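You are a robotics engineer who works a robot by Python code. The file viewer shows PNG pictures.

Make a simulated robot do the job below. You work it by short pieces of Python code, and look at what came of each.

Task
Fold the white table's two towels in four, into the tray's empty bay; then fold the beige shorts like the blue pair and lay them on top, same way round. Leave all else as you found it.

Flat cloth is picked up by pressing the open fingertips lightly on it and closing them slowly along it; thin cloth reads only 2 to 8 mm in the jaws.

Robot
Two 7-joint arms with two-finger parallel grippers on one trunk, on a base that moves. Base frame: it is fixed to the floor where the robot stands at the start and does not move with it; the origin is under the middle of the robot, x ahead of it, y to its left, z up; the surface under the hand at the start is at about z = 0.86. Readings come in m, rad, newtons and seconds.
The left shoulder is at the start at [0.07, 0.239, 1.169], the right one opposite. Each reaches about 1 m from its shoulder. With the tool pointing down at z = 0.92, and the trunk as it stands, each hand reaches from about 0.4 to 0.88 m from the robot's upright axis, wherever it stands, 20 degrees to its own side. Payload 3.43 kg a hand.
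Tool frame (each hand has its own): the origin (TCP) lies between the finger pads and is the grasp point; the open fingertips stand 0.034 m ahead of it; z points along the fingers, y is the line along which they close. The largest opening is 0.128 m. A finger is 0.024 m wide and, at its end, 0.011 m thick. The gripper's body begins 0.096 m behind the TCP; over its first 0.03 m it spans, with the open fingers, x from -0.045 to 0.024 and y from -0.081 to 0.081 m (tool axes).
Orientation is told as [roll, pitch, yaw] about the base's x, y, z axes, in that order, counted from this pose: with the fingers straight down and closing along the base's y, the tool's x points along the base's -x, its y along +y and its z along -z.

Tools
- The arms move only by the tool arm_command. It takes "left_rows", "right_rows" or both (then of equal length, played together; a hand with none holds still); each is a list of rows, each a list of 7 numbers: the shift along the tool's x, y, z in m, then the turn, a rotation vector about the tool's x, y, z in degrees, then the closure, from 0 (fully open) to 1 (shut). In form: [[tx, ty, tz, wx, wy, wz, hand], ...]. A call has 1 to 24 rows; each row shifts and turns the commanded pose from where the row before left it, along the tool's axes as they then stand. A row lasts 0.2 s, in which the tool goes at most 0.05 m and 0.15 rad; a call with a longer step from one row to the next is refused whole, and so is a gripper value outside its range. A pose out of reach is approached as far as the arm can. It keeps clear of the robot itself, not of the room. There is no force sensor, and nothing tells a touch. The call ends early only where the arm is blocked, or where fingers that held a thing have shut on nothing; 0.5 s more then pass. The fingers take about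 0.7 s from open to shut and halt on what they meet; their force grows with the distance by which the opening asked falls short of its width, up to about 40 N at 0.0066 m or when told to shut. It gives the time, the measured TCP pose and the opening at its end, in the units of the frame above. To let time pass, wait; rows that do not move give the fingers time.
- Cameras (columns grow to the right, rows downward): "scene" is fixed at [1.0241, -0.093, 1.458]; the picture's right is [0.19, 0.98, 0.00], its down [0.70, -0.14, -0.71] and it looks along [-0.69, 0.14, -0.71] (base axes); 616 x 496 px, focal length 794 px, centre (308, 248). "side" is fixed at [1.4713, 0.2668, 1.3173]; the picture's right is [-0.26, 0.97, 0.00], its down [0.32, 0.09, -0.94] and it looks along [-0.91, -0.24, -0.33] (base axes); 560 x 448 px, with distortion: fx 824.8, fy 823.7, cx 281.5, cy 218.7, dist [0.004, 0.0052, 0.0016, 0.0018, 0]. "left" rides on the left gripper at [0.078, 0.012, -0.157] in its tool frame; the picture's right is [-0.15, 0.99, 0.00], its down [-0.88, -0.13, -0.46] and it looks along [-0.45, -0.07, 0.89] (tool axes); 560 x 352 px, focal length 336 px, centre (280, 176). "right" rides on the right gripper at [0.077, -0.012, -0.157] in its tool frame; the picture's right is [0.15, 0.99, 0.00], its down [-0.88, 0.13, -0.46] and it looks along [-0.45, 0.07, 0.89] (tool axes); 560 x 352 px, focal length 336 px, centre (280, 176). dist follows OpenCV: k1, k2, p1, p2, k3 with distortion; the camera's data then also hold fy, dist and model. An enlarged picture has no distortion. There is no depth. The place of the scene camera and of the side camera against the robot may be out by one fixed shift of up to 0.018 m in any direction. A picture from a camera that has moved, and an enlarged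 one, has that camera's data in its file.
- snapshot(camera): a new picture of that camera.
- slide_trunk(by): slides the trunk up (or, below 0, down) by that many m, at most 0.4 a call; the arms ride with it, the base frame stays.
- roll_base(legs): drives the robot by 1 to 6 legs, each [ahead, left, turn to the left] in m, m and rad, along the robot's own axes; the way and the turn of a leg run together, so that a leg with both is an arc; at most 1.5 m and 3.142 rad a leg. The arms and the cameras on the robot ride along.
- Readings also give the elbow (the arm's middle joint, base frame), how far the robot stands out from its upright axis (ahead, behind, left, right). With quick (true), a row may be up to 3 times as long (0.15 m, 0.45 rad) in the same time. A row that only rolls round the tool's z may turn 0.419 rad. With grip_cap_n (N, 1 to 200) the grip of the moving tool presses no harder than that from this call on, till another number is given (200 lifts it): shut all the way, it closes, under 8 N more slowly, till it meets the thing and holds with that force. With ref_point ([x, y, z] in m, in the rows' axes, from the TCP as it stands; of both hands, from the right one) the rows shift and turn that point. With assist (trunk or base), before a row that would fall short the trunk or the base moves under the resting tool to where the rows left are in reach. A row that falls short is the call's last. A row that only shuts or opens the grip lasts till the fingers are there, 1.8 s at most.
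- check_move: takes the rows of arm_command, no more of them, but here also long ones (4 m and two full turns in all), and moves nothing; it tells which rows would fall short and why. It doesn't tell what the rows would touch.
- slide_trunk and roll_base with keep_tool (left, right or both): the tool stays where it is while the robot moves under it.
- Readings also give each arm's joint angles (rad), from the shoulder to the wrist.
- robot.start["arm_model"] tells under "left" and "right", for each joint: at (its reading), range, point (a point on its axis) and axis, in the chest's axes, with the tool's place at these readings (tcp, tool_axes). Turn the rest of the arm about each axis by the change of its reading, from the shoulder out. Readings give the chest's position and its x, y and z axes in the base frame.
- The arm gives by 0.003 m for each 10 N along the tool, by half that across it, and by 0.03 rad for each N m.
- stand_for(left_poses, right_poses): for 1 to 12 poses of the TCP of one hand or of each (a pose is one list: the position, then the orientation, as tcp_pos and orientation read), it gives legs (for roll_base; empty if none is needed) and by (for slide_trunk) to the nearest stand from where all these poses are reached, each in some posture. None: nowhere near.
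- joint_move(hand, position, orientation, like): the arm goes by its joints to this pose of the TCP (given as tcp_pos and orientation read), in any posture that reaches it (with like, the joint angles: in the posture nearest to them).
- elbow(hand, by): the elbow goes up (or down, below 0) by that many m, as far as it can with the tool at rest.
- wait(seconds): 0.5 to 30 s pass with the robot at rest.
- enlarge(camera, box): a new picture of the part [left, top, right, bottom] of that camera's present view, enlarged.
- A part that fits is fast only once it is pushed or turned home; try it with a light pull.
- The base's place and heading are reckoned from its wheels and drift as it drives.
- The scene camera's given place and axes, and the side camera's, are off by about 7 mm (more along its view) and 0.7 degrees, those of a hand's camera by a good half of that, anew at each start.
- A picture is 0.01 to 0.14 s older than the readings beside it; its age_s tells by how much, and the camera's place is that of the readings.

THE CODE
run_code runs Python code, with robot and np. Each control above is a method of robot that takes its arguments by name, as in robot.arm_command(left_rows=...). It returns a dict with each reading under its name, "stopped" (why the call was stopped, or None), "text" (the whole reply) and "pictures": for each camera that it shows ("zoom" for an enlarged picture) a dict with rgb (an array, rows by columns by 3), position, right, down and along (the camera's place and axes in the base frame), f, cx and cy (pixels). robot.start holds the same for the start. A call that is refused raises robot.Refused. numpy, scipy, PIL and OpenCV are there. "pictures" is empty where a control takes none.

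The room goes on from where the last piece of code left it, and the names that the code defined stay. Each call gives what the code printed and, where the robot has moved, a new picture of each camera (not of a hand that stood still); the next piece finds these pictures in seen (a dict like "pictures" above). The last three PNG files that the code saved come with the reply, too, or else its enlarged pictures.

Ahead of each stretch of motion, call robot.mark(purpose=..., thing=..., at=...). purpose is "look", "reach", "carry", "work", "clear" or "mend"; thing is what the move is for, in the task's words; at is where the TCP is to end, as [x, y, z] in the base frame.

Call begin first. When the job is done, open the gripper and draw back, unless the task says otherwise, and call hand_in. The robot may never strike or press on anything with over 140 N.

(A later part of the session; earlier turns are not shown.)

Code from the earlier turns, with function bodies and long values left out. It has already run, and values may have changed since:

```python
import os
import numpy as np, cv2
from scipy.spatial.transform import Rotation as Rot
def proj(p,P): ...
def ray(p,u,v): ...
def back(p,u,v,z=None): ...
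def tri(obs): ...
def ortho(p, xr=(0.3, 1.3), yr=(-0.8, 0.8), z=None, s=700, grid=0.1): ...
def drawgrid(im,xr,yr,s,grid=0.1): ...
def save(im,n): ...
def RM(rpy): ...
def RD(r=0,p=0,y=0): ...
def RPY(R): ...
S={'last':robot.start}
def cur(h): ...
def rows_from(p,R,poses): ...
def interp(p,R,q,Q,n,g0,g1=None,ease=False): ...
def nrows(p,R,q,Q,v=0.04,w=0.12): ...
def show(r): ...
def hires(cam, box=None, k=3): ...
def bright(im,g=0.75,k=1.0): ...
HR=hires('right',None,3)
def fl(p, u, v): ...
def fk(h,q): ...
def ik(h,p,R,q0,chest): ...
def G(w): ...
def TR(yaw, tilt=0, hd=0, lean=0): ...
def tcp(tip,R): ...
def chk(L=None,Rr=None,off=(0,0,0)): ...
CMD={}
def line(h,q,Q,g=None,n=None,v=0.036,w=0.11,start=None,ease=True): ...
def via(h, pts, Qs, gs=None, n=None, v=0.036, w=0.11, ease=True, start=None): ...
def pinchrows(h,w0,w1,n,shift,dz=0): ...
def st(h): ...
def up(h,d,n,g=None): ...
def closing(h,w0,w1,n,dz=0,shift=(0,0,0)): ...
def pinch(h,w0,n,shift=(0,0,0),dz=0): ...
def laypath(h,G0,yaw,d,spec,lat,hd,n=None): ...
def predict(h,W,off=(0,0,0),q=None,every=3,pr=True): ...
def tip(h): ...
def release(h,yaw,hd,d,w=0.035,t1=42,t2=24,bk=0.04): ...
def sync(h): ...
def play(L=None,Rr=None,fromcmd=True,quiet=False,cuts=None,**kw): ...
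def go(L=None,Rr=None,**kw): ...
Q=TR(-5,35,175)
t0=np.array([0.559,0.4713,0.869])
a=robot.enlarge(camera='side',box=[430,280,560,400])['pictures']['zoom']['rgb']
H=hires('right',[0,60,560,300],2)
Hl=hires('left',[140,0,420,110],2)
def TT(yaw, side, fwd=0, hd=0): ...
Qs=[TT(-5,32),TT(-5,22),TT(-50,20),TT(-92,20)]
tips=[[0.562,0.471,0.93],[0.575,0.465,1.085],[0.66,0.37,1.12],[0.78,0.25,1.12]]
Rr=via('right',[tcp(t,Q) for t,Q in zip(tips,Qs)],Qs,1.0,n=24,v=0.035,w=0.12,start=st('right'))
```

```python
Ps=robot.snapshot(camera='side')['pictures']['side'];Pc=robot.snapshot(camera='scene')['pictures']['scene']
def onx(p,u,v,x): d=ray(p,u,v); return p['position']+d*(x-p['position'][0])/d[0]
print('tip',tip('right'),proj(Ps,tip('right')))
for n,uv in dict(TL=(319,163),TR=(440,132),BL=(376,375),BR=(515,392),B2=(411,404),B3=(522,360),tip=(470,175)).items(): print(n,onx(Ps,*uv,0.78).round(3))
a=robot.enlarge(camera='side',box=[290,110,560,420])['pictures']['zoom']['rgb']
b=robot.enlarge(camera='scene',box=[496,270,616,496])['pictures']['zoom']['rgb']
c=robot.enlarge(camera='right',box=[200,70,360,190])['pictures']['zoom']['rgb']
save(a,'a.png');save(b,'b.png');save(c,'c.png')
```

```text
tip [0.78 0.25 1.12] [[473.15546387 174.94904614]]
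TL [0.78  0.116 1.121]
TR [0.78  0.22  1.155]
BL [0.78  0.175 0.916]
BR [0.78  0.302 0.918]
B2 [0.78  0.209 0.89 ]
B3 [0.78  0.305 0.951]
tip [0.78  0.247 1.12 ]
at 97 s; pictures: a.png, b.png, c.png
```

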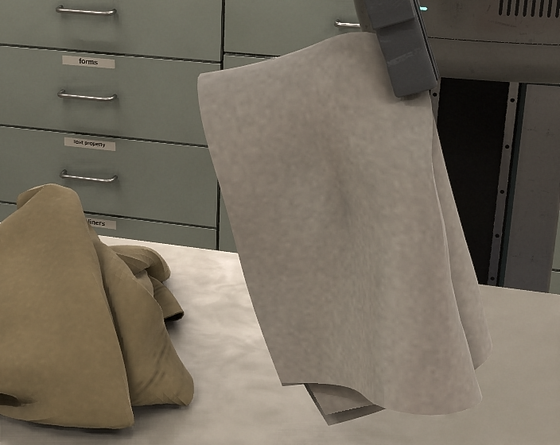

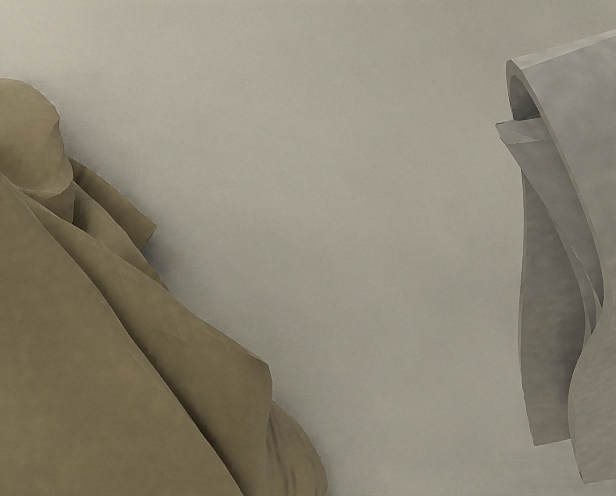

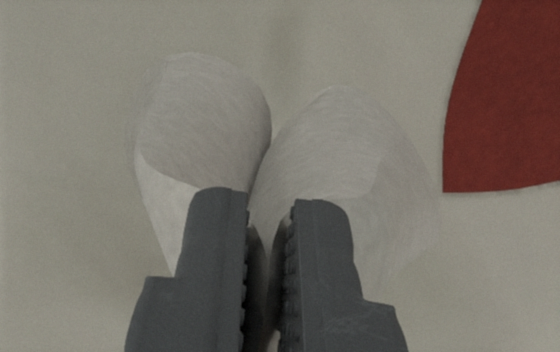

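```python
Q=TT(-100,40)
Rr=via('right',[tcp([0.81,0.21,1.15],Q)],Q,1.0,n=5,start=st('right'))
r=go(None,Rr)
r=robot.wait(seconds=0.5)
a=robot.enlarge(camera='side',box=[250,80,560,420])['pictures']['zoom']['rgb']
b=robot.enlarge(camera='scene',box=[456,250,616,496])['pictures']['zoom']['rgb']
c=robot.enlarge(camera='right',box=[200,70,360,190])['pictures']['zoom']['rgb']
save(a,'a.png');save(b,'b.png');save(c,'c.png')
```

```text
t 98.5 stopped None
left [0.6504, 0.7187, 1.0903] [ 0.4 -0.1 85.9] w 0.0999 q [2.128, 1.051, -1.92, 1.735, -1.285, 1.67, -0.995] el [0.361, 0.894, 1.288]
right [0.8061, 0.1869, 1.1746] [   0.2   40.1 -100. ] w 0.0081 q [1.957, 0.602, -1.74, 1.316, -0.822, 1.159, -0.754] el [0.501, -0.157, 1.305]
base [0.0805, 0.2985, 0.002] chest [0.0881, 0.2985, 1.1705]
right err mm [-0.1 -1.6 -1.4] deg [ 0.1 -0.1 -0.1]
at 101 s; pictures: scene, right, side, a.png, b.png, c.png
```

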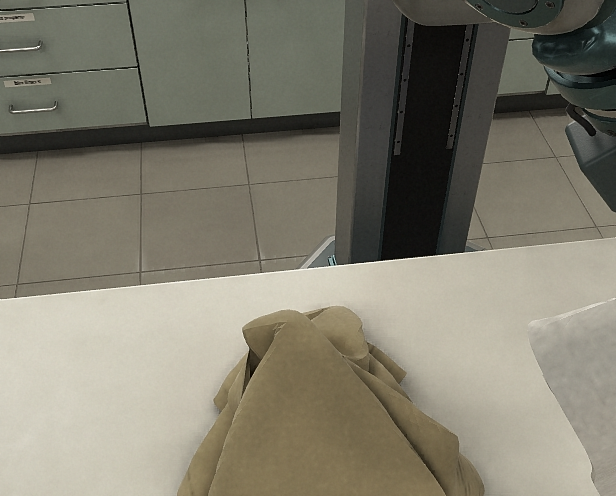

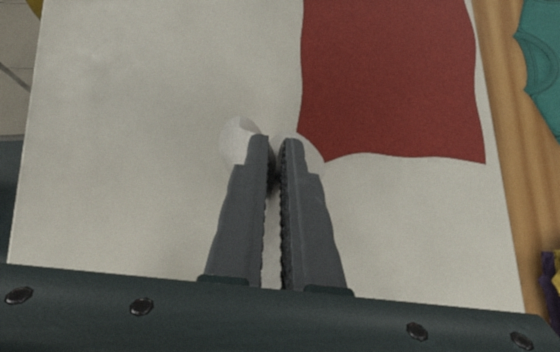

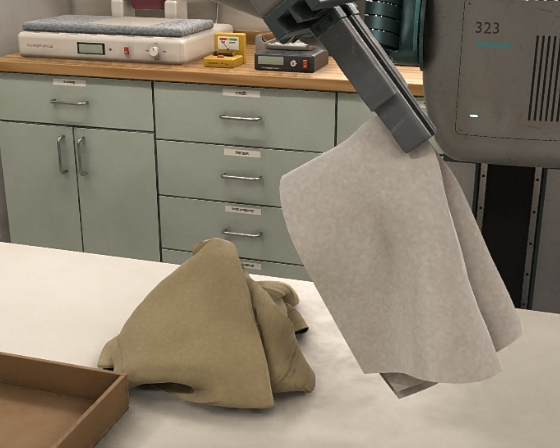

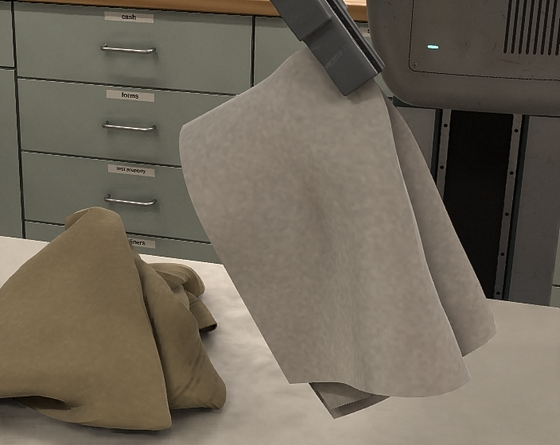

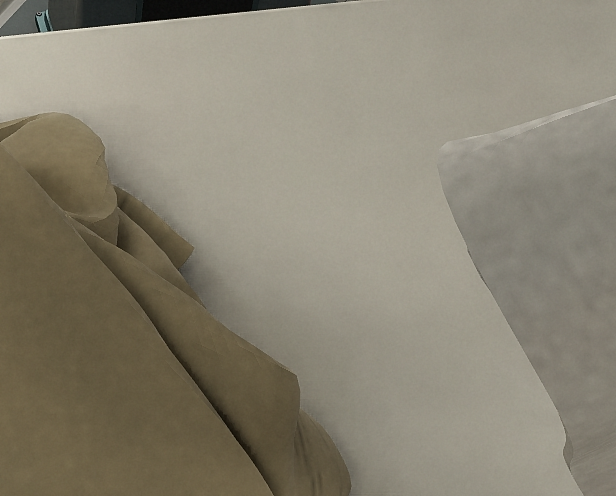

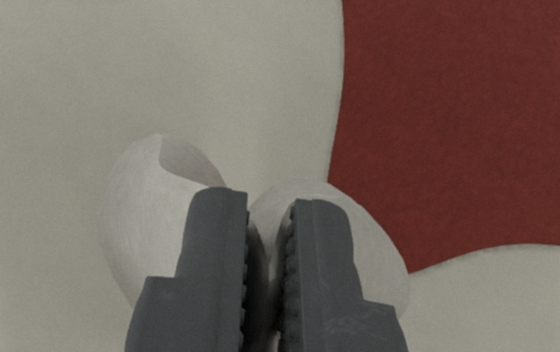

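```python
Ps=robot.snapshot(camera='side')['pictures']['side']
def onplane(p,u,v,p0,n): d=ray(p,u,v); return p['position']+d*((p0-p['position'])@n)/(d@n)
def hv(a): return np.array([np.cos(np.radians(a)),np.sin(np.radians(a)),0.])
t=tip('right');n=hv(-10);u=hv(80)
for k,uv in dict(TL=(280,178),TR=(378,116),BL=(362,373),BR=(500,372),B2=(400,398),B3=(523,333),tip=(421,143)).items():
    X=onplane(Ps,*uv,t,n)-t;print(k,round(X@u,3),round(-X[2],3))
def body_pts(p,R,h='right'):
    L=[[x,y,z] for x in(-0.045,0.024) for y in(-0.081,0.081) for z in(-0.096,-0.126)]
    L+=[[x,y,z] for x in(0.06,0.10) for y in(-0.04,0.04) for z in(-0.14,-0.18)]
    return p+np.array(L)@R.T
hd=-31;d=hv(hd);pin=np.array([0.922,-0.128,0])
spec=[(0.215,1.13,20),(0.195,1.085,20),(0.13,1.0,20),(0.06,0.935,20),(0.0,0.895,22)]
Qs=[TT(hd-90,40,f,hd) for s,z,f in spec];T=[pin+s*d+[0,0,z] for s,z,f in spec]
for t_,Q in zip(T,Qs): print(t_.round(3),body_pts(tcp(t_,Q),Q)[:,2].min().round(3))
for off in([0.12,-0.25,0],[0.13,-0.2,0],[0.14,-0.15,0]):
    W=[(tcp(t_,Q),Q,1.0) for t_,Q in zip(T,Qs)];chk(None,W,off)
predict('right',W,off=[0.12,-0.25,0],every=1)
```

```text
TL -0.129 0.043
TR -0.04 -0.021
BL -0.046 0.221
BR 0.077 0.19
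B2 -0.009 0.238
B3 0.093 0.15
tip -0.003 -0.002
[ 1.106 -0.239  1.13 ] 1.169
[ 1.089 -0.228  1.085] 1.124
[ 1.033 -0.195  1.   ] 1.039
[ 0.973 -0.159  0.935] 0.974
[ 0.922 -0.128  0.895] 0.93
every row is in reach
every row is in reach
every row is in reach
right 0 q [ 1.9   0.62 -1.83  0.93 -1.03  0.97 -0.95] e 0.0 elbow [ 0.63 -0.42  1.28] wrist [ 0.96 -0.35  1.32]
right 1 q [ 1.87  0.69 -1.87  1.11 -1.08  0.85 -0.86] e 0.0 elbow [ 0.62 -0.44  1.26] wrist [ 0.94 -0.34  1.28]
right 2 q [ 1.86  0.78 -2.    1.46 -1.3   0.62 -0.57] e 0.0 elbow [ 0.59 -0.47  1.25] wrist [ 0.88 -0.31  1.19]
right 3 q [ 1.8   0.84 -2.02  1.72 -1.72  0.53 -0.15] e 0.0 elbow [ 0.58 -0.49  1.22] wrist [ 0.82 -0.27  1.13]
right 4 q [ 1.65  0.88 -1.92  1.92 -2.15  0.63  0.2 ] e 0.0 elbow [ 0.58 -0.5   1.18] wrist [ 0.77 -0.24  1.09]
at 101 s; pictures: scene, side
```

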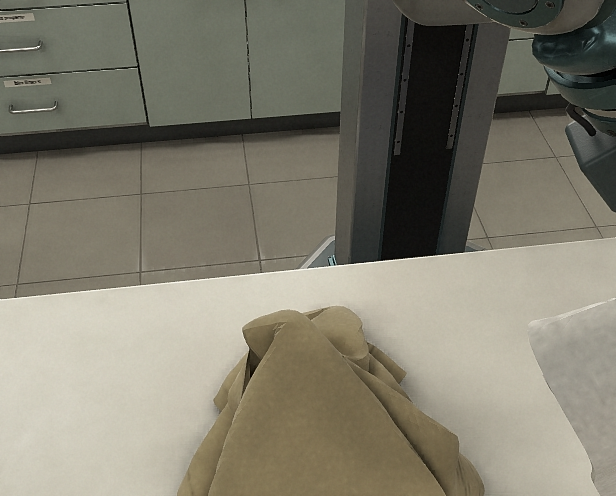

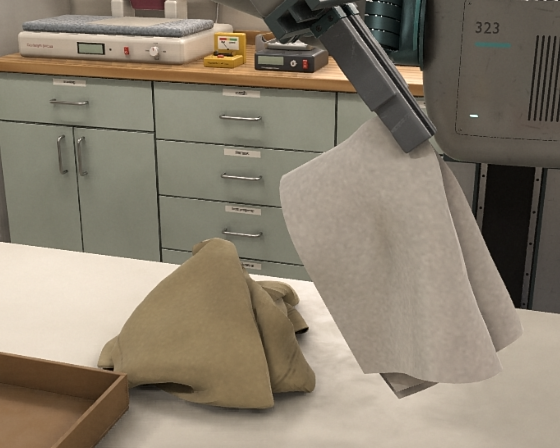

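```python
def roll(dx,dy,dth=0,**kw):
    b0=np.array(S['last']['robot x, y, heading']);old={h:cur(h) for h in('left','right')}
    c,s=np.cos(b0[2]),np.sin(b0[2])
    r=robot.roll_base(legs=[[c*dx+s*dy,-s*dx+c*dy,dth]],**kw);S['last']=r
    for h in('left','right'): CMD[h]=cur(h)
    show(r); return r
robot.mark(purpose='carry',thing='white towel',at=list(tcp(T[0],Qs[0])))
r=roll(0.13,-0.20)
Rr=via('right',[tcp([1.02,-0.11,1.155],TT(-110,40,10,hd)),tcp(T[0],Qs[0])],[TT(-110,40,10,hd),Qs[0]],1.0,n=11,start=st('right'))
r=go(None,Rr)
```

```text
t 104.7 stopped stopped in leg 1: the robot was blocked; the commanded pose is now the measured one
left [0.7701, 0.5282, 1.0907] [ 0.4 -0.1 85.9] w 0.0999 q [2.128, 1.049, -1.918, 1.735, -1.283, 1.67, -0.993] el [0.481, 0.704, 1.2879]
right [0.9257, -0.0034, 1.1751] [   0.2   40.1 -100. ] w 0.0081 q [1.957, 0.602, -1.74, 1.316, -0.82, 1.161, -0.754] el [0.62, -0.347, 1.306]
base [0.2001, 0.1081, 0.004] chest [0.2077, 0.1083, 1.1704]
t 108.0 stopped None
left [0.7701, 0.5278, 1.0908] [ 0.4 -0.1 85.9] w 0.0999 q [2.128, 1.049, -1.918, 1.735, -1.283, 1.67, -0.993] el [0.481, 0.704, 1.2879]
right [1.0873, -0.2534, 1.1547] [  25.3   37.  -105.2] w 0.0078 q [1.869, 0.661, -1.758, 0.817, -1.016, 1.058, -1.08] el [0.618, -0.369, 1.27]
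base [0.2001, 0.1081, 0.004] chest [0.2079, 0.1078, 1.1703]
right err mm [-0.1 -0.5  0.2] deg [-0.1  0.1 -0.2]
at 108 s; pictures: scene, right, left, side
```

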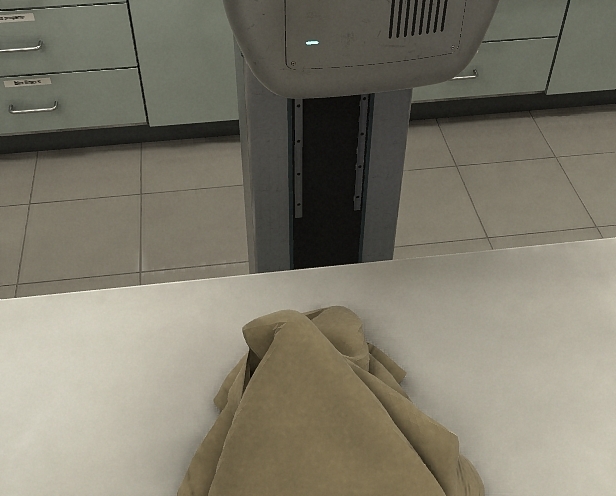

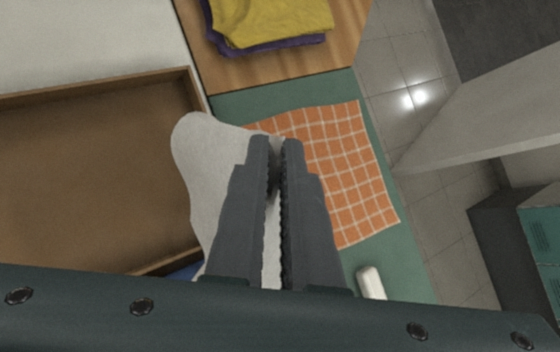

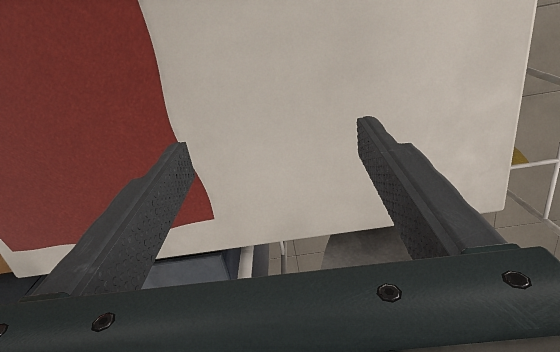

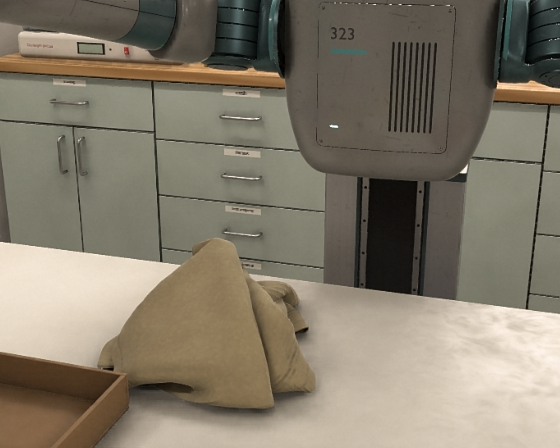

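```python
pr_=seen['right'];pl_=seen['left']
print('tray FL',back(pr_,190,66,0.90).round(3),'red NL',back(pl_,214,219,0.862).round(3),'red FL',back(pl_,13,251,0.862).round(3))
H=hires('right',[0,30,330,290],3)
save(H['rgb'],'a.png');save(ortho(H,(0.8,1.25),(-0.35,0.0),z=0.90,s=1500,grid=0.05),'b.png')
```

```text
tray FL [ 1.155 -0.084  0.9  ] red NL [0.898 0.69  0.862] red FL [1.199 0.679 0.862]
at 112 s; pictures: a.png, b.png
```

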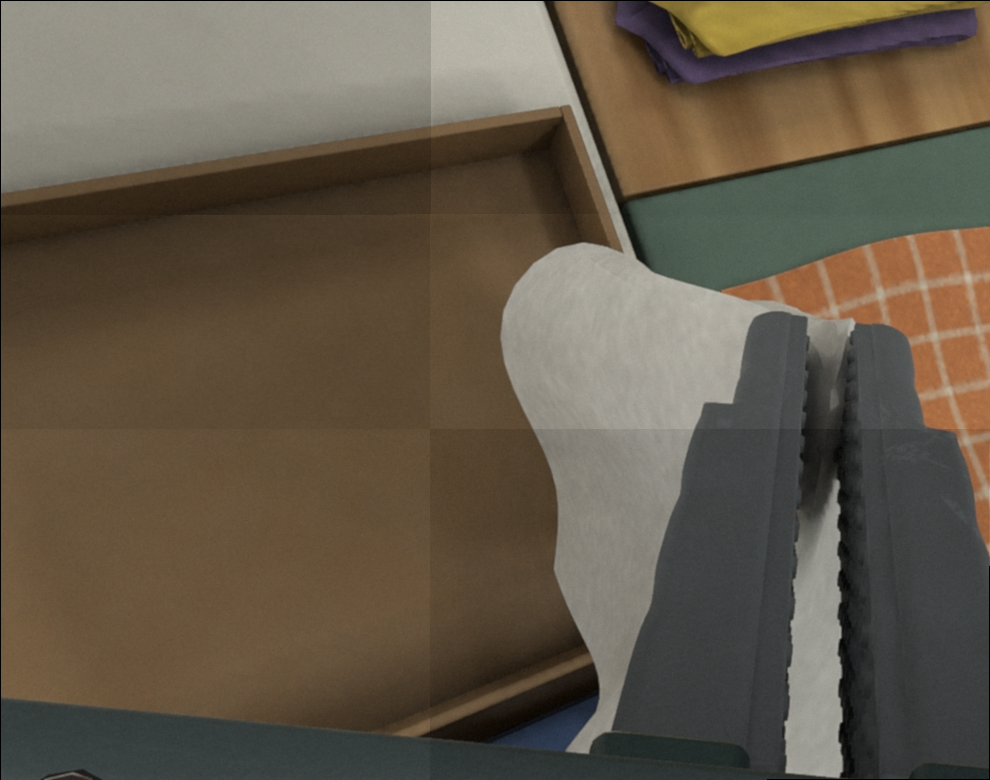

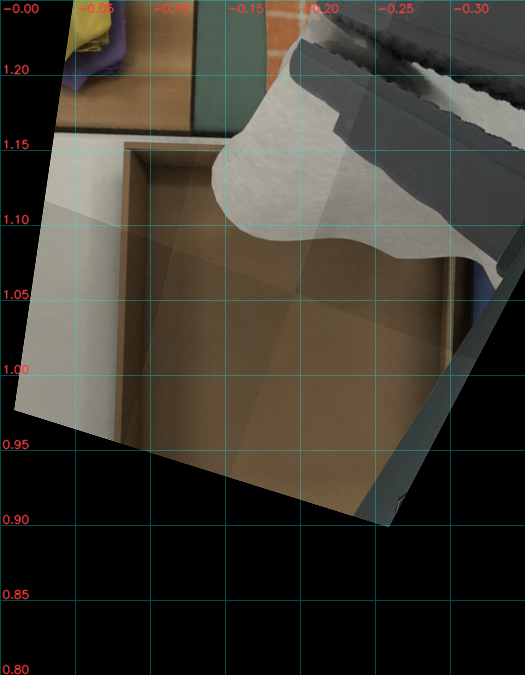

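```python
Rr=via('right',[tcp(t_,Q) for t_,Q in zip(T[1:],Qs[1:])],Qs[1:],1.0,n=15,start=st('right'))
robot.mark(purpose='carry',thing='white towel',at=list(Rr[-1][0]))
r=go(None,Rr)
H=hires('right',[0,0,560,290],2);save(H['rgb'],'a.png')
```

```text
t 115.1 stopped None
left [0.7697, 0.5278, 1.091] [ 0.4 -0.1 85.9] w 0.0999 q [2.126, 1.047, -1.92, 1.733, -1.285, 1.669, -0.995] el [0.481, 0.703, 1.288]
right [0.9038, -0.1428, 0.923] [  28.9   36.5 -102.9] w 0.0081 q [1.782, 0.956, -2.091, 1.892, -2.047, 0.485, 0.079] el [0.542, -0.465, 1.212]
base [0.2001, 0.1081, 0.004] chest [0.2066, 0.1078, 1.1706]
right err mm [ 1.4 -1.1  3.9] deg [-0.3 -0.8  0. ]
at 116 s; pictures: scene, right, side, a.png
```

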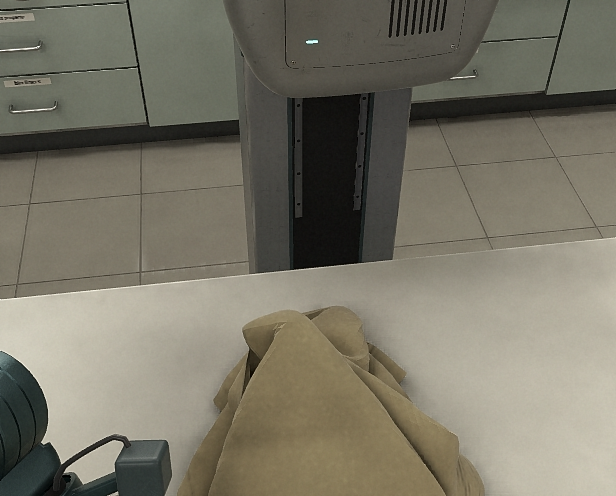

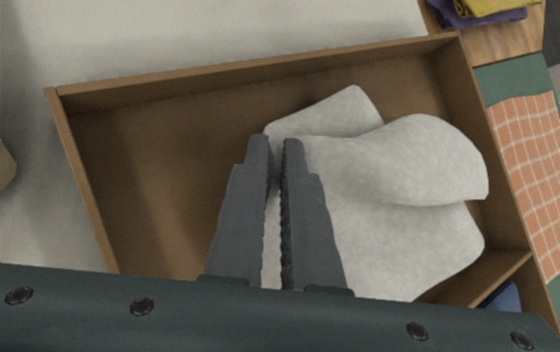

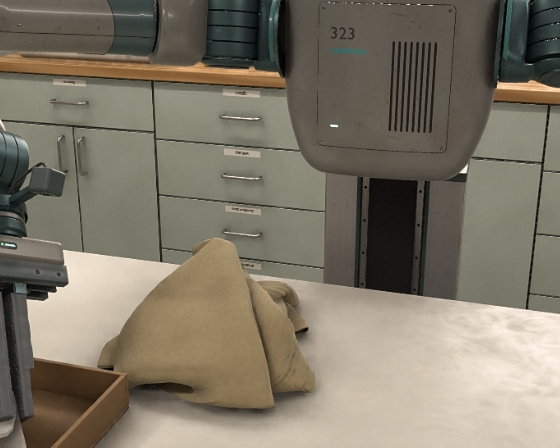

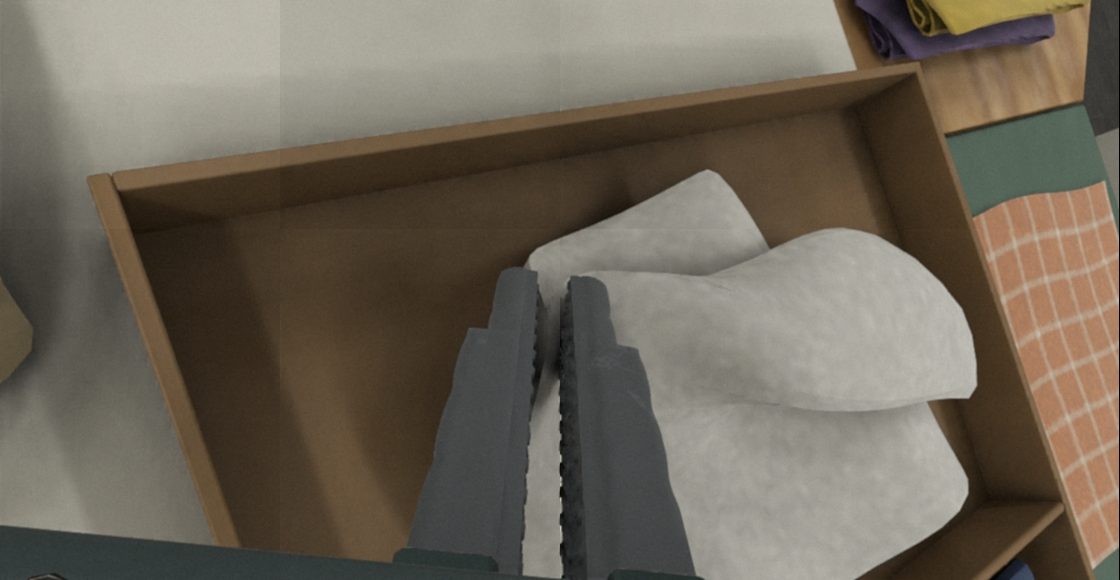

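```python
Hn=H
print('floor FL',tri([(pr_,548/3,30+150/3),(Hn,853,108)]))
print('rim FL',tri([(pr_,568/3,30+106/3),(Hn,920,63)]))
print('floor FL',tri([fl(HR,634,271),(Hn,853,108)]),'rim NL',tri([fl(HR,551,540),(Hn,89,176)]))
for k,(u,v,z) in dict(botcorner=(710,171,0.875),botedge=(527,262,0.878),curltop=(850,229,0.91),curlcorner=(976,396,0.9),free=(968,490,0.88),inner=(760,260,0.88)).items(): print(k,back(Hn,u,v,z).round(3))
print(tip('right'))
a=robot.enlarge(camera='side',box=[0,330,140,448])['pictures']['zoom']['rgb'];save(a,'a.png')
H=hires('right',[240,70,510,290],4);save(bright(H['rgb'],1.0),'b.png')
```

```text
floor FL (array([ 1.15096633, -0.08597182,  0.86381692]), [0.0007152890929333524, 0.0007152890929333649])
rim FL (array([ 1.15492062, -0.08222964,  0.89976244]), [0.0009975497851077277, 0.00099754978510786])
floor FL (array([ 1.1838876 , -0.0802442 ,  0.84320425]), [0.00026084871247803484, 0.0002608487124777983]) rim NL (array([ 0.81879657, -0.0766315 ,  0.91353089]), [0.00211947682724977, 0.0021194768272497456])
botcorner [ 1.028 -0.099  0.875]
botedge [ 0.93  -0.113  0.878]
curltop [ 1.05  -0.142  0.91 ]
curlcorner [ 1.107 -0.231  0.9  ]
free [ 1.108 -0.277  0.88 ]
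inner [ 1.032 -0.141  0.88 ]
[ 0.922 -0.128  0.895]
at 116 s; pictures: a.png, b.png
```

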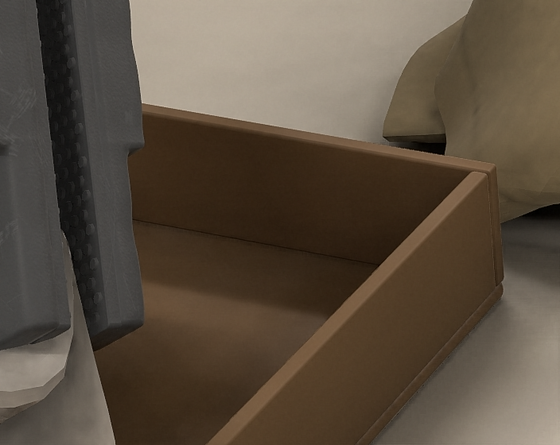

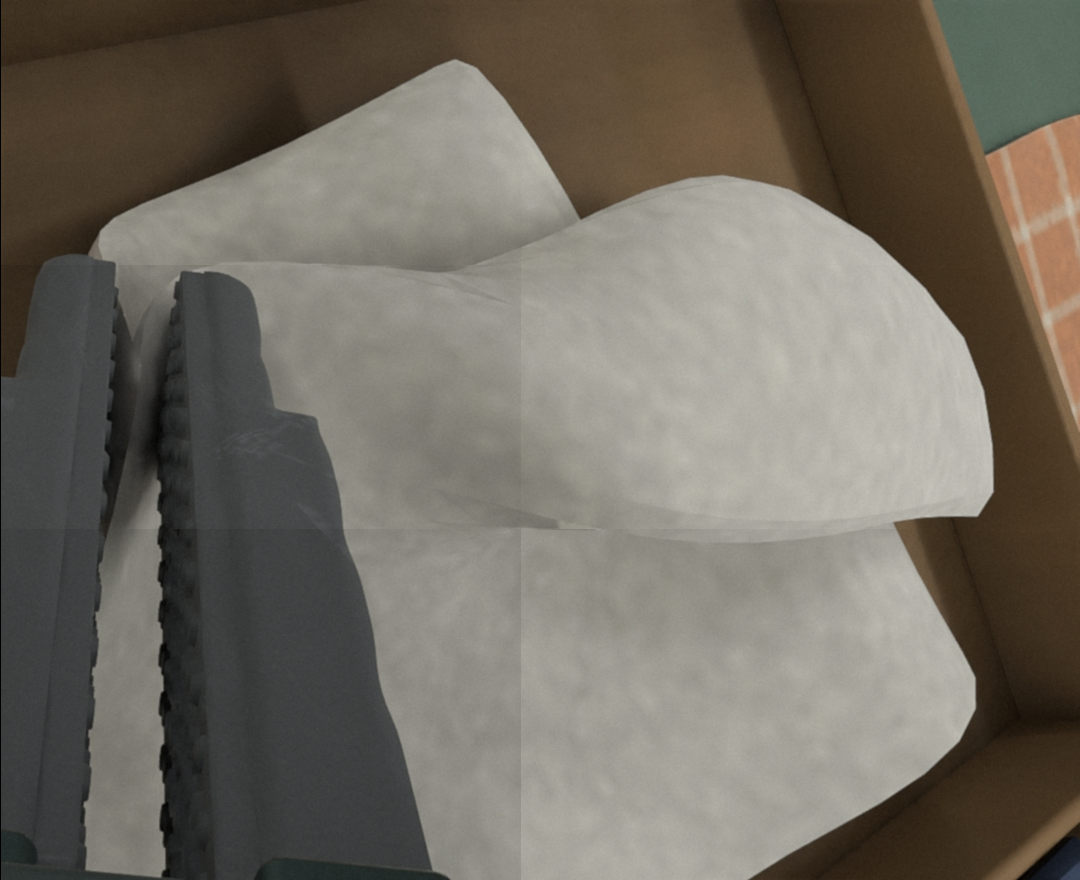

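```python
pc=robot.snapshot(camera='right')['pictures']['right'];p,R=cur('right')
HE={'right':(R.T@(pc['position']-p),R.T@pc['right'],R.T@pc['down'],R.T@pc['along'])}
pc2=robot.snapshot(camera='left')['pictures']['left'];p,R=cur('left')
HE['left']=(R.T@(pc2['position']-p),R.T@pc2['right'],R.T@pc2['down'],R.T@pc2['along'])
def vcam(h,p,R): a,b,c,d=HE[h]; return dict(position=np.array(p)+R@a,right=R@b,down=R@c,along=R@d,f=336.5,cx=280.,cy=176.)
c=vcam('right',[0.5788,0.4708,0.9022],RD(0.4,35.2,-4.8))
t=np.array([0.559,0.4713,0.868])
for uv in((540,118),(45,14),(265,110),(296,138)): X=back(c,*uv,0.868);print(X.round(3),np.linalg.norm(X-t).round(3))
print(os.listdir('pics')[:8],len(os.listdir('pics')))
```

```text
[0.527 0.652 0.868] 0.184
[0.48  0.324 0.868] 0.168
[0.533 0.463 0.868] 0.027
[0.551 0.484 0.868] 0.015
['213_right.png', '011_zoom.png', '147_right.json', '222_right.json', '106_zoom.png', '001_scene.png', '178_left.png', '312_left.png'] 836
at 116 s; pictures: none, as the robot has not moved
```

```python
Q1=TT(-108,32,28,-18);Q2=TT(-96,20,36,-6)
Rr=via('right',[tcp([0.908,-0.128,0.925],Q1),tcp([0.88,-0.130,0.918],Q2)],[Q1,Q2],1.0,n=8,start=st('right'))
print(min(body_pts(p,R)[:,2].min() for p,R,g in Rr))
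robot.mark(purpose='mend',thing='white towel',at=list(Rr[-1][0]))
r=go(None,Rr)
H=hires('right',[0,0,560,290],2);save(H['rgb'],'a.png')
```

```text
0.9399964596980261
t 118.0 stopped None
left [0.7702, 0.5277, 1.0909] [ 0.4 -0.1 85.9] w 0.0999 q [2.128, 1.047, -1.918, 1.731, -1.283, 1.67, -0.995] el [0.481, 0.703, 1.288]
right [0.8602, -0.1406, 0.9442] [ 37.5  16.1 -83.9] w 0.0078 q [1.892, 0.965, -2.129, 2.07, -2.149, 0.71, -0.169] el [0.533, -0.467, 1.238]
base [0.2001, 0.1081, 0.004] chest [0.2071, 0.1077, 1.1698]
right err mm [ 0.1 -1.   0.4] deg [0.  0.2 0.1]
at 118 s; pictures: scene, right, side, a.png
```

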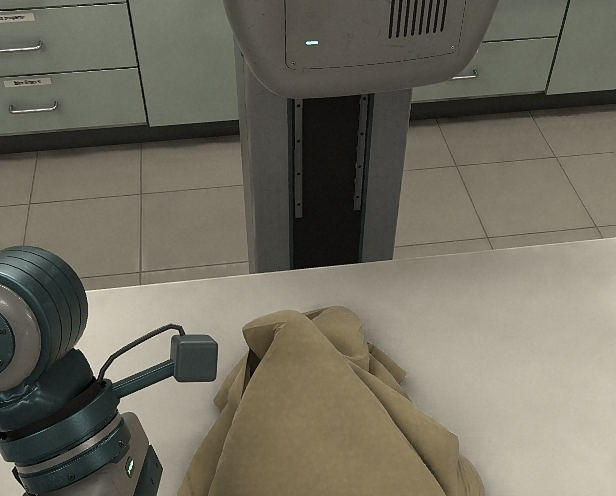

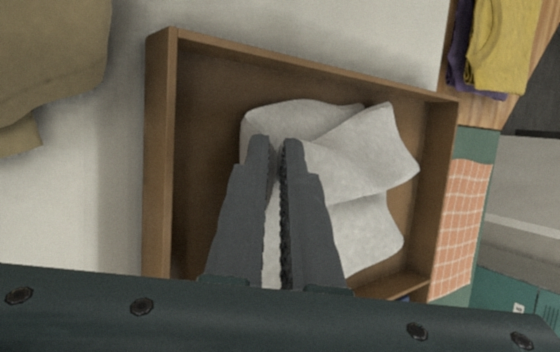

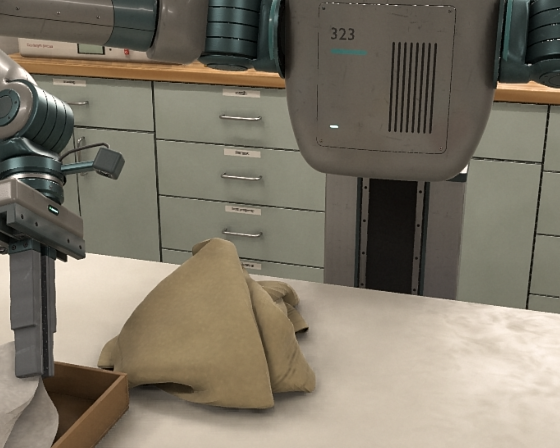

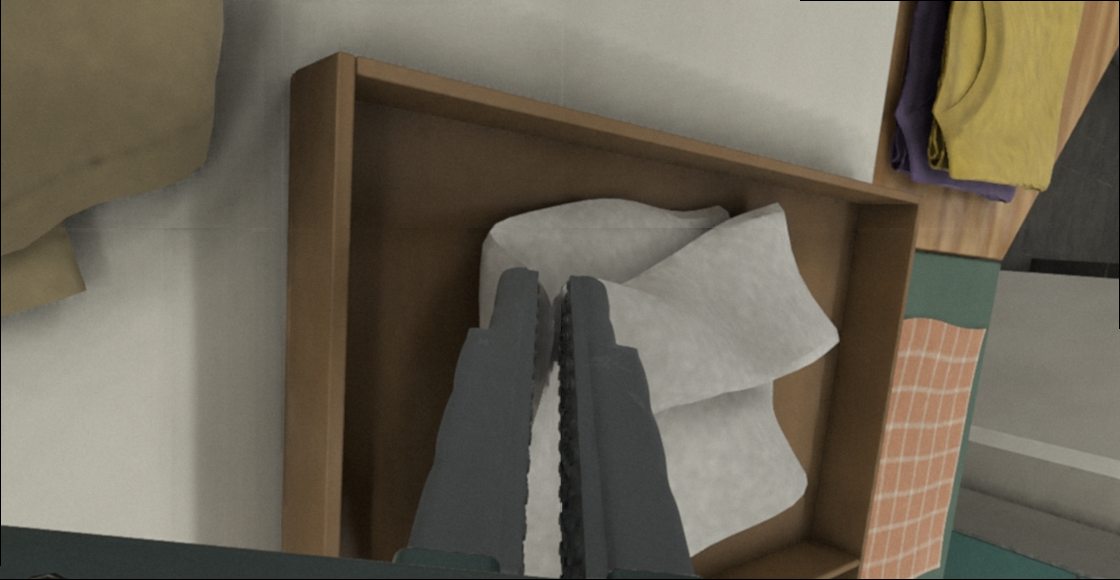

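```python
Hn=H
for k,(u,v,z) in dict(botcorner=(728,212,0.875),topcorner=(778,203,0.89),peak=(838,338,0.92),free=(806,485,0.88),valley=(772,385,0.88),b2=(490,228,0.875)).items(): print(k,back(Hn,u,v,z).round(3))
a=robot.enlarge(camera='side',box=[0,310,140,448])['pictures']['zoom']['rgb'];save(a,'a.png')
H=hires('right',[225,85,435,290],5);save(bright(H['rgb'],1.0),'b.png')
```

```text
botcorner [ 1.014 -0.099  0.875]
topcorner [ 1.031 -0.093  0.89 ]
peak [ 1.045 -0.153  0.92 ]
free [ 1.106 -0.251  0.88 ]
valley [ 1.059 -0.186  0.88 ]
b2 [ 0.883 -0.112  0.875]
at 118 s; pictures: a.png, b.png
```

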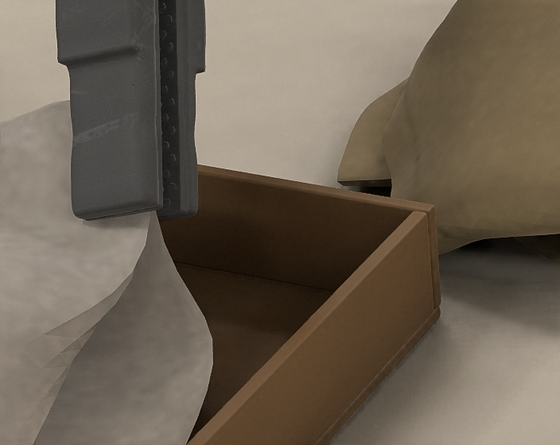

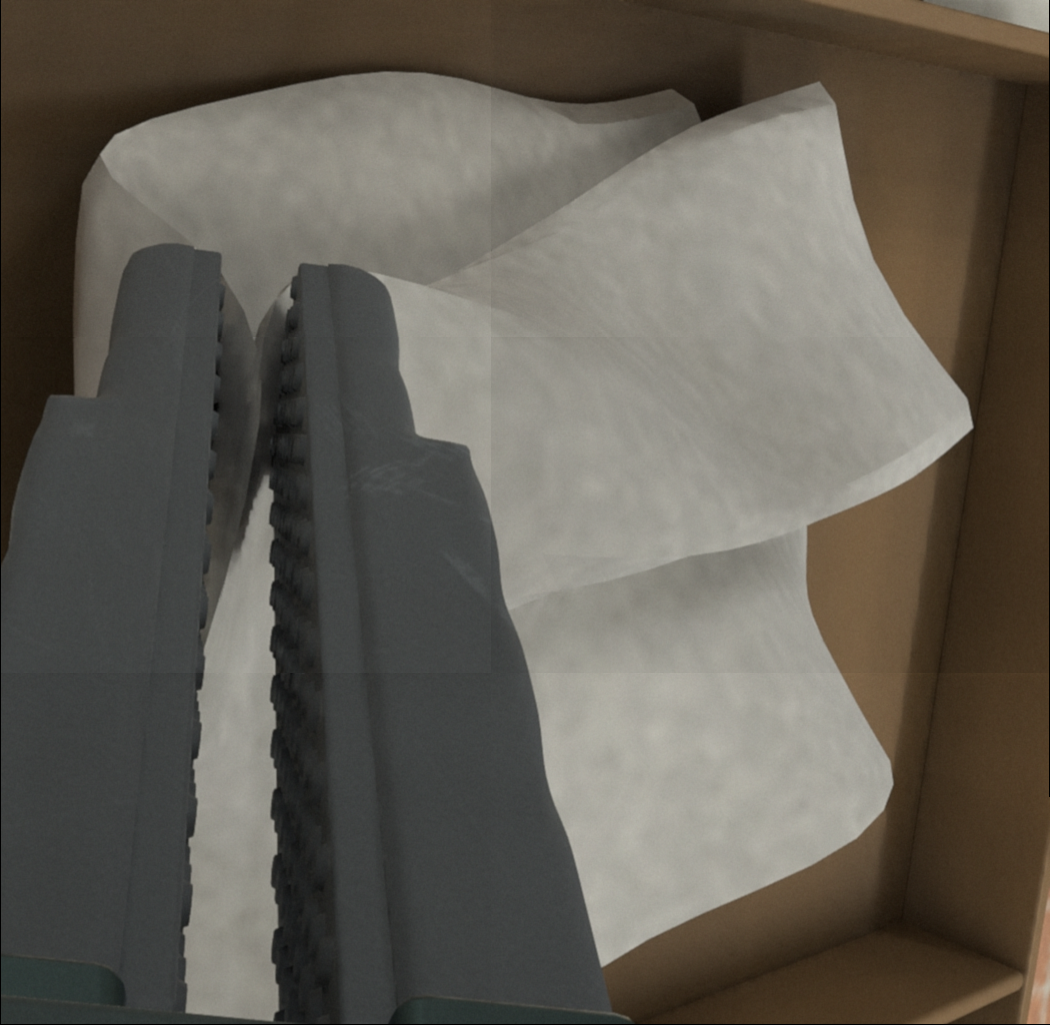

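```python
Qs=[TT(-90,20,20,0),TT(-60,22,0),TT(0,22),TT(50,20)]
tips=[[0.93,-0.135,1.04],[0.92,-0.10,1.18],[0.84,0.02,1.22],[0.75,0.11,1.21]]
Rr=via('right',[tcp(t,Q) for t,Q in zip(tips,Qs)],Qs,1.0,n=30,v=0.04,w=0.13,start=st('right'))
QL=TT(60,-30)
L=via('left',[tcp([0.85,0.34,1.25],QL)],QL,G(0.07),n=30,start=st('left'))
chk(L[1::2],Rr[1::2]);predict('right',Rr,every=10);predict('left',L,every=15)
print(max(Rot.from_matrix(a[1].T@b[1]).magnitude() for a,b in zip(Rr[:-1],Rr[1:])))
```

```text
left hand would fall short: row 15 (row 15: the arm would meet the other arm; short by 0.008 m and 0.017 rad; another posture of the arm reaches the last pose; with assist the robot looks for a place from which the rows are in reach)
right hand would fall short: row 15 (row 15: the arm would meet the other arm; short by 0.018 m and 0.105 rad; another posture of the arm reaches the last pose; with assist the robot looks for a place from which the rows are in reach)
right 9 q [ 2.02  0.51 -1.82  0.96 -0.88  1.68 -1.49] e 0.0 elbow [ 0.63 -0.31  1.33] wrist [ 0.94 -0.21  1.41]
right 19 q [ 2.24 -0.03 -2.56  0.66 -0.26  2.   -2.67] e 0.017 elbow [ 0.63 -0.1   1.41] wrist [0.94 0.01 1.47]
right 29 q [ 2.27 -0.02 -1.94  1.12 -0.74  1.94 -2.99] e 0.0 elbow [ 0.61 -0.09  1.43] wrist [0.81 0.18 1.46]
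left 14 q [ 2.22  0.74 -1.88  1.68 -1.32  1.79 -1.01] e 0.0 elbow [0.55 0.61 1.37] wrist [0.78 0.37 1.41]
left 29 q [ 2.3   0.41 -1.86  1.49 -1.4   1.89 -1.19] e 0.0 elbow [0.58 0.49 1.43] wrist [0.78 0.22 1.48]
0.11730244987518378
at 118 s; pictures: scene, side
```

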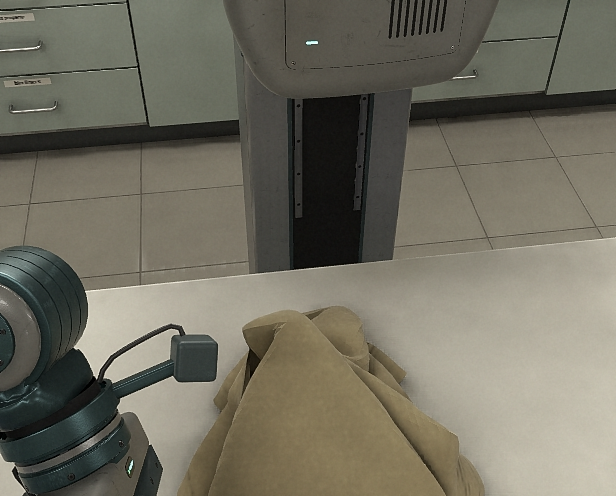

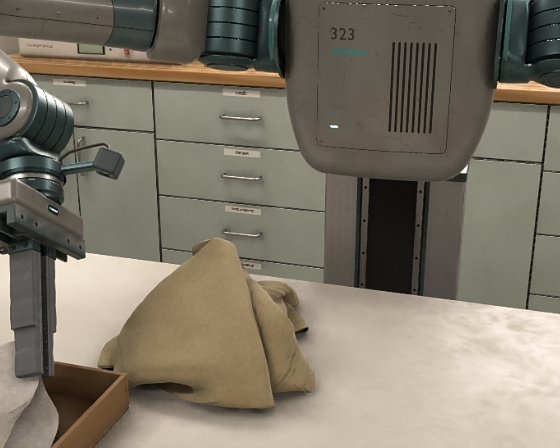

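```python
for p,psi,tl in(([0.70,0.17,1.18],45,60),([0.70,0.17,1.18],55,62),([0.66,0.18,1.18],55,65),([0.72,0.20,1.16],50,65)):
    p=np.array(p)
    Qs=[TT(-90,20,20,0),TT(-75,20,0),TT(-10,18),TT(psi,12)]
    tips=[[0.93,-0.135,1.04],[0.90,-0.08,1.17],[0.80,0.08,1.19],p]
    Rr=via('right',[tcp(t,Q) for t,Q in zip(tips,Qs)],Qs,1.0,n=12,v=0.04,w=0.13,start=st('right'))
    QL=TT(psi,-tl);tl_=p+0.10*hv(psi)+[0,0,-0.02]
    L=via('left',[tcp(tl_-0.10*QL[:,2],QL)],QL,G(0.07),n=12,start=st('left'))
    L+=[(tcp(tl_,QL),QL,1.0)]*2
    Q2=TT(psi,0);Rr+=[Rr[-1],(tcp(p+0.055*hv(psi)-[0,0,0.02],Q2),Q2,1.0)]
    print(p,psi,tl);chk(L,Rr);predict('right',Rr,every=13);predict('left',L,every=30)
```

```text
[0.7  0.17 1.18] 45 60
every row is in reach
right 12 q [ 2.03  0.02 -1.45  1.36 -1.01  1.95 -2.47] e 0.0 elbow [ 0.66 -0.11  1.36] wrist [0.74 0.21 1.44]
right 13 q [ 2.    0.03 -1.44  1.39 -1.16  1.77 -2.49] e 0.0 elbow [ 0.67 -0.11  1.35] wrist [0.74 0.21 1.43]
left 13 q [ 2.32  0.14 -1.96  2.1  -1.61  1.88 -0.64] e 0.0 elbow [0.6  0.38 1.45] wrist [0.61 0.08 1.3 ]
[0.7  0.17 1.18] 55 62
every row is in reach
right 12 q [ 2.02  0.01 -1.43  1.37 -1.04  1.98 -2.63] e 0.0 elbow [ 0.66 -0.1   1.36] wrist [0.73 0.22 1.44]
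right 13 q [ 1.98  0.01 -1.41  1.4  -1.18  1.79 -2.63] e 0.0 elbow [ 0.67 -0.11  1.34] wrist [0.73 0.22 1.43]
left 13 q [ 2.34  0.07 -2.03  2.03 -1.49  1.92 -0.53] e 0.0 elbow [0.59 0.35 1.46] wrist [0.62 0.06 1.29]
[0.66 0.18 1.18] 55 65
every row is in reach
right 12 q [ 2.03  0.   -1.4   1.47 -0.99  1.94 -2.51] e 0.0 elbow [ 0.66 -0.1   1.36] wrist [0.69 0.23 1.44]
right 13 q [ 1.99  0.01 -1.38  1.5  -1.15  1.77 -2.52] e 0.0 elbow [ 0.66 -0.1   1.35] wrist [0.69 0.23 1.43]
left 13 q [ 2.39  0.04 -2.03  2.15 -1.42  1.93 -0.41] e 0.0 elbow [0.58 0.34 1.47] wrist [0.58 0.06 1.27]
[0.72 0.2  1.16] 50 65
every row is in reach
right 12 q [ 2.   -0.06 -1.47  1.25 -1.07  1.94 -2.61] e 0.0 elbow [ 0.66 -0.07  1.35] wrist [0.76 0.24 1.42]
right 13 q [ 1.97 -0.05 -1.46  1.28 -1.2   1.76 -2.62] e 0.0 elbow [ 0.67 -0.08  1.34] wrist [0.76 0.24 1.41]
left 13 q [ 2.28  0.13 -2.07  2.1  -1.67  1.92 -0.56] e 0.0 elbow [0.61 0.37 1.44] wrist [0.63 0.09 1.25]
at 118 s; pictures: scene, side
```

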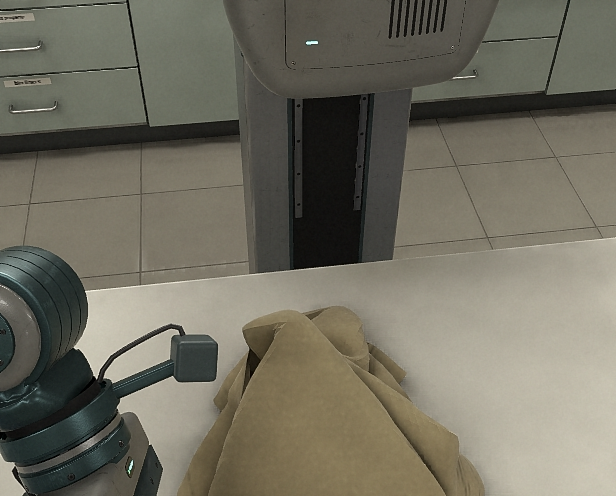

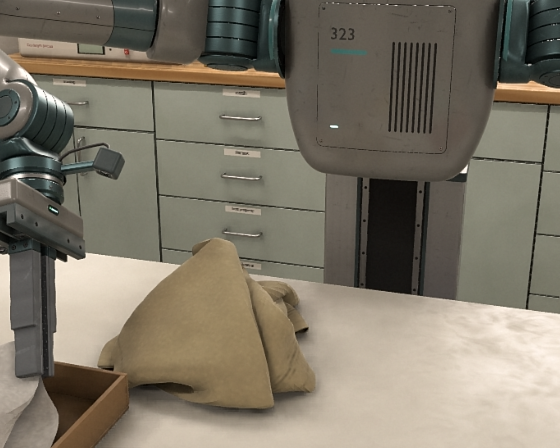

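```python
for p,psi,tl in(([0.70,0.15,1.19],55,50),([0.70,0.15,1.19],60,60),([0.66,0.16,1.18],65,60),([0.66,0.16,1.18],70,65)):
    p=np.array(p)
    Qs=[TT(-90,20,20,0),TT(-75,20,0),TT(-10,18),TT(psi,8)]
    tips=[[0.93,-0.135,1.04],[0.90,-0.08,1.17],[0.80,0.08,1.19],p]
    Rr=via('right',[tcp(t,Q) for t,Q in zip(tips,Qs)],Qs,1.0,n=12,v=0.04,w=0.13,start=st('right'))
    QL=TT(psi,tl);tl_=p+0.10*hv(psi)+[0,0,-0.02]
    L=via('left',[tcp(tl_-0.10*QL[:,2],QL)],QL,G(0.07),n=12,start=st('left'))
    L+=[(tcp(tl_,QL),QL,1.0)]*2
    Q2=TT(psi,-8);Rr+=[Rr[-1],(tcp(p+0.06*hv(psi)-[0,0,0.02],Q2),Q2,1.0)]
    print(p,psi,tl);chk(L,Rr);predict('right',Rr,every=13);predict('left',L,every=30)
```

```text
[0.7  0.15 1.19] 55 50
every row is in reach
right 12 q [ 2.03  0.09 -1.4   1.46 -1.05  1.93 -2.61] e 0.0 elbow [ 0.66 -0.14  1.36] wrist [0.72 0.18 1.46]
right 13 q [ 1.98  0.12 -1.36  1.56 -1.23  1.7  -2.59] e 0.0 elbow [ 0.67 -0.15  1.34] wrist [0.71 0.17 1.44]
left 13 q [ 1.88  0.7  -1.61  1.41 -0.49  1.6  -1.35] e 0.0 elbow [0.61 0.6  1.27] wrist [0.88 0.4  1.34]
[0.7  0.15 1.19] 60 60
every row is in reach
right 12 q [ 2.02  0.09 -1.39  1.47 -1.07  1.95 -2.69] e 0.0 elbow [ 0.66 -0.14  1.36] wrist [0.72 0.18 1.46]
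right 13 q [ 1.96  0.12 -1.34  1.56 -1.23  1.71 -2.66] e 0.0 elbow [ 0.67 -0.15  1.34] wrist [0.71 0.17 1.44]
left 13 q [ 1.82  0.79 -1.61  1.48 -0.38  1.5  -1.34] e 0.0 elbow [0.59 0.63 1.25] wrist [0.87 0.44 1.31]
[0.66 0.16 1.18] 65 60
every row is in reach
right 12 q [ 2.01  0.07 -1.35  1.59 -1.04  1.92 -2.64] e 0.0 elbow [ 0.66 -0.13  1.36] wrist [0.68 0.19 1.45]
right 13 q [ 1.95  0.1  -1.31  1.67 -1.22  1.69 -2.62] e 0.0 elbow [ 0.67 -0.14  1.33] wrist [0.67 0.18 1.43]
left 13 q [ 1.86  0.95 -1.65  1.73 -0.39  1.34 -1.27] e 0.0 elbow [0.54 0.68 1.24] wrist [0.8  0.46 1.3 ]
[0.66 0.16 1.18] 70 65
every row is in reach
right 12 q [ 2.01  0.07 -1.34  1.59 -1.05  1.93 -2.72] e 0.0 elbow [ 0.66 -0.13  1.36] wrist [0.67 0.2  1.45]
right 13 q [ 1.93  0.1  -1.29  1.68 -1.22  1.7  -2.69] e 0.0 elbow [ 0.67 -0.14  1.33] wrist [0.67 0.18 1.43]
left 13 q [ 1.84  1.03 -1.66  1.81 -0.34  1.23 -1.27] e 0.0 elbow [0.52 0.7  1.23] wrist [0.78 0.48 1.27]
at 118 s; pictures: scene, side
```

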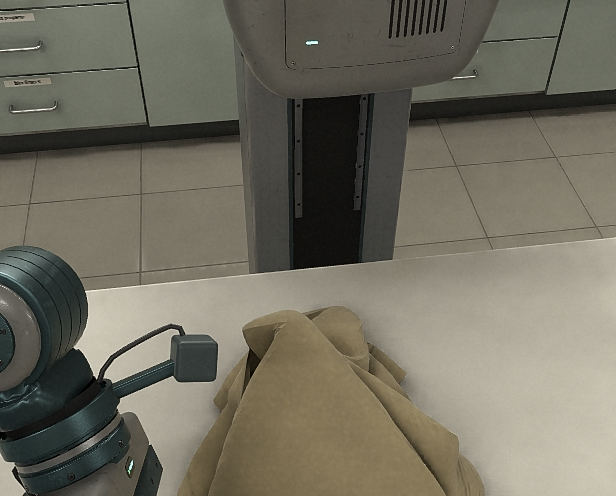

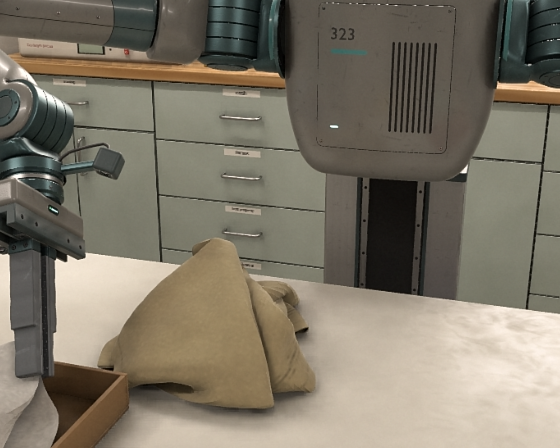

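```python
p=np.array([0.68,0.17,1.18]);psi=60
Qs=[TT(-90,20,20,0),TT(-70,20,6,0),TT(-10,18),TT(psi,12)]
tips=[[0.935,-0.135,1.04],[0.92,-0.08,1.17],[0.83,0.10,1.19],p]
Rr=via('right',[tcp(t,Q) for t,Q in zip(tips,Qs)],Qs,1.0,n=28,v=0.04,w=0.13,start=st('right'))
QL=TT(psi,55);tl_=p+0.10*hv(psi)+[0,0,-0.02]
L=via('left',[CMD['left'][0]+[0.0,0,0.06],tcp(tl_-0.11*QL[:,2],QL)],[TT(80,15),QL],G(0.07),n=28,start=st('left'))
chk(L[1::2],Rr[1::2])
robot.mark(purpose='mend',thing='white towel',at=list(Rr[-1][0]))
r=go(L,Rr)
r=robot.wait(seconds=0.5);S['last']=r
a=robot.enlarge(camera='side',box=[290,30,560,350])['pictures']['zoom'];save(a['rgb'],'a.png')
```

```text
every row is in reach
t 125.5 stopped None
left [0.7894, 0.3597, 1.2428] [ 0.3 54.8 60.3] w 0.0708 q [1.948, 0.792, -1.651, 1.213, -0.401, 1.798, -1.4] el [0.573, 0.63, 1.287]
right [0.6838, 0.1771, 1.2129] [ 0.1 12.2 59.9] w 0.0075 q [2.14, 0.03, -1.571, 1.454, -0.923, 1.843, -2.723] el [0.635, -0.111, 1.4019]
base [0.2001, 0.1081, 0.004] chest [0.2079, 0.1095, 1.1701]
left err mm [0.4 0.9 0.2] deg [0.3 0.  0. ]
right err mm [ 0.3  1.  -0.4] deg [-0.1  0.2 -0.1]
at 128 s; pictures: scene, right, left, side, a.png
```

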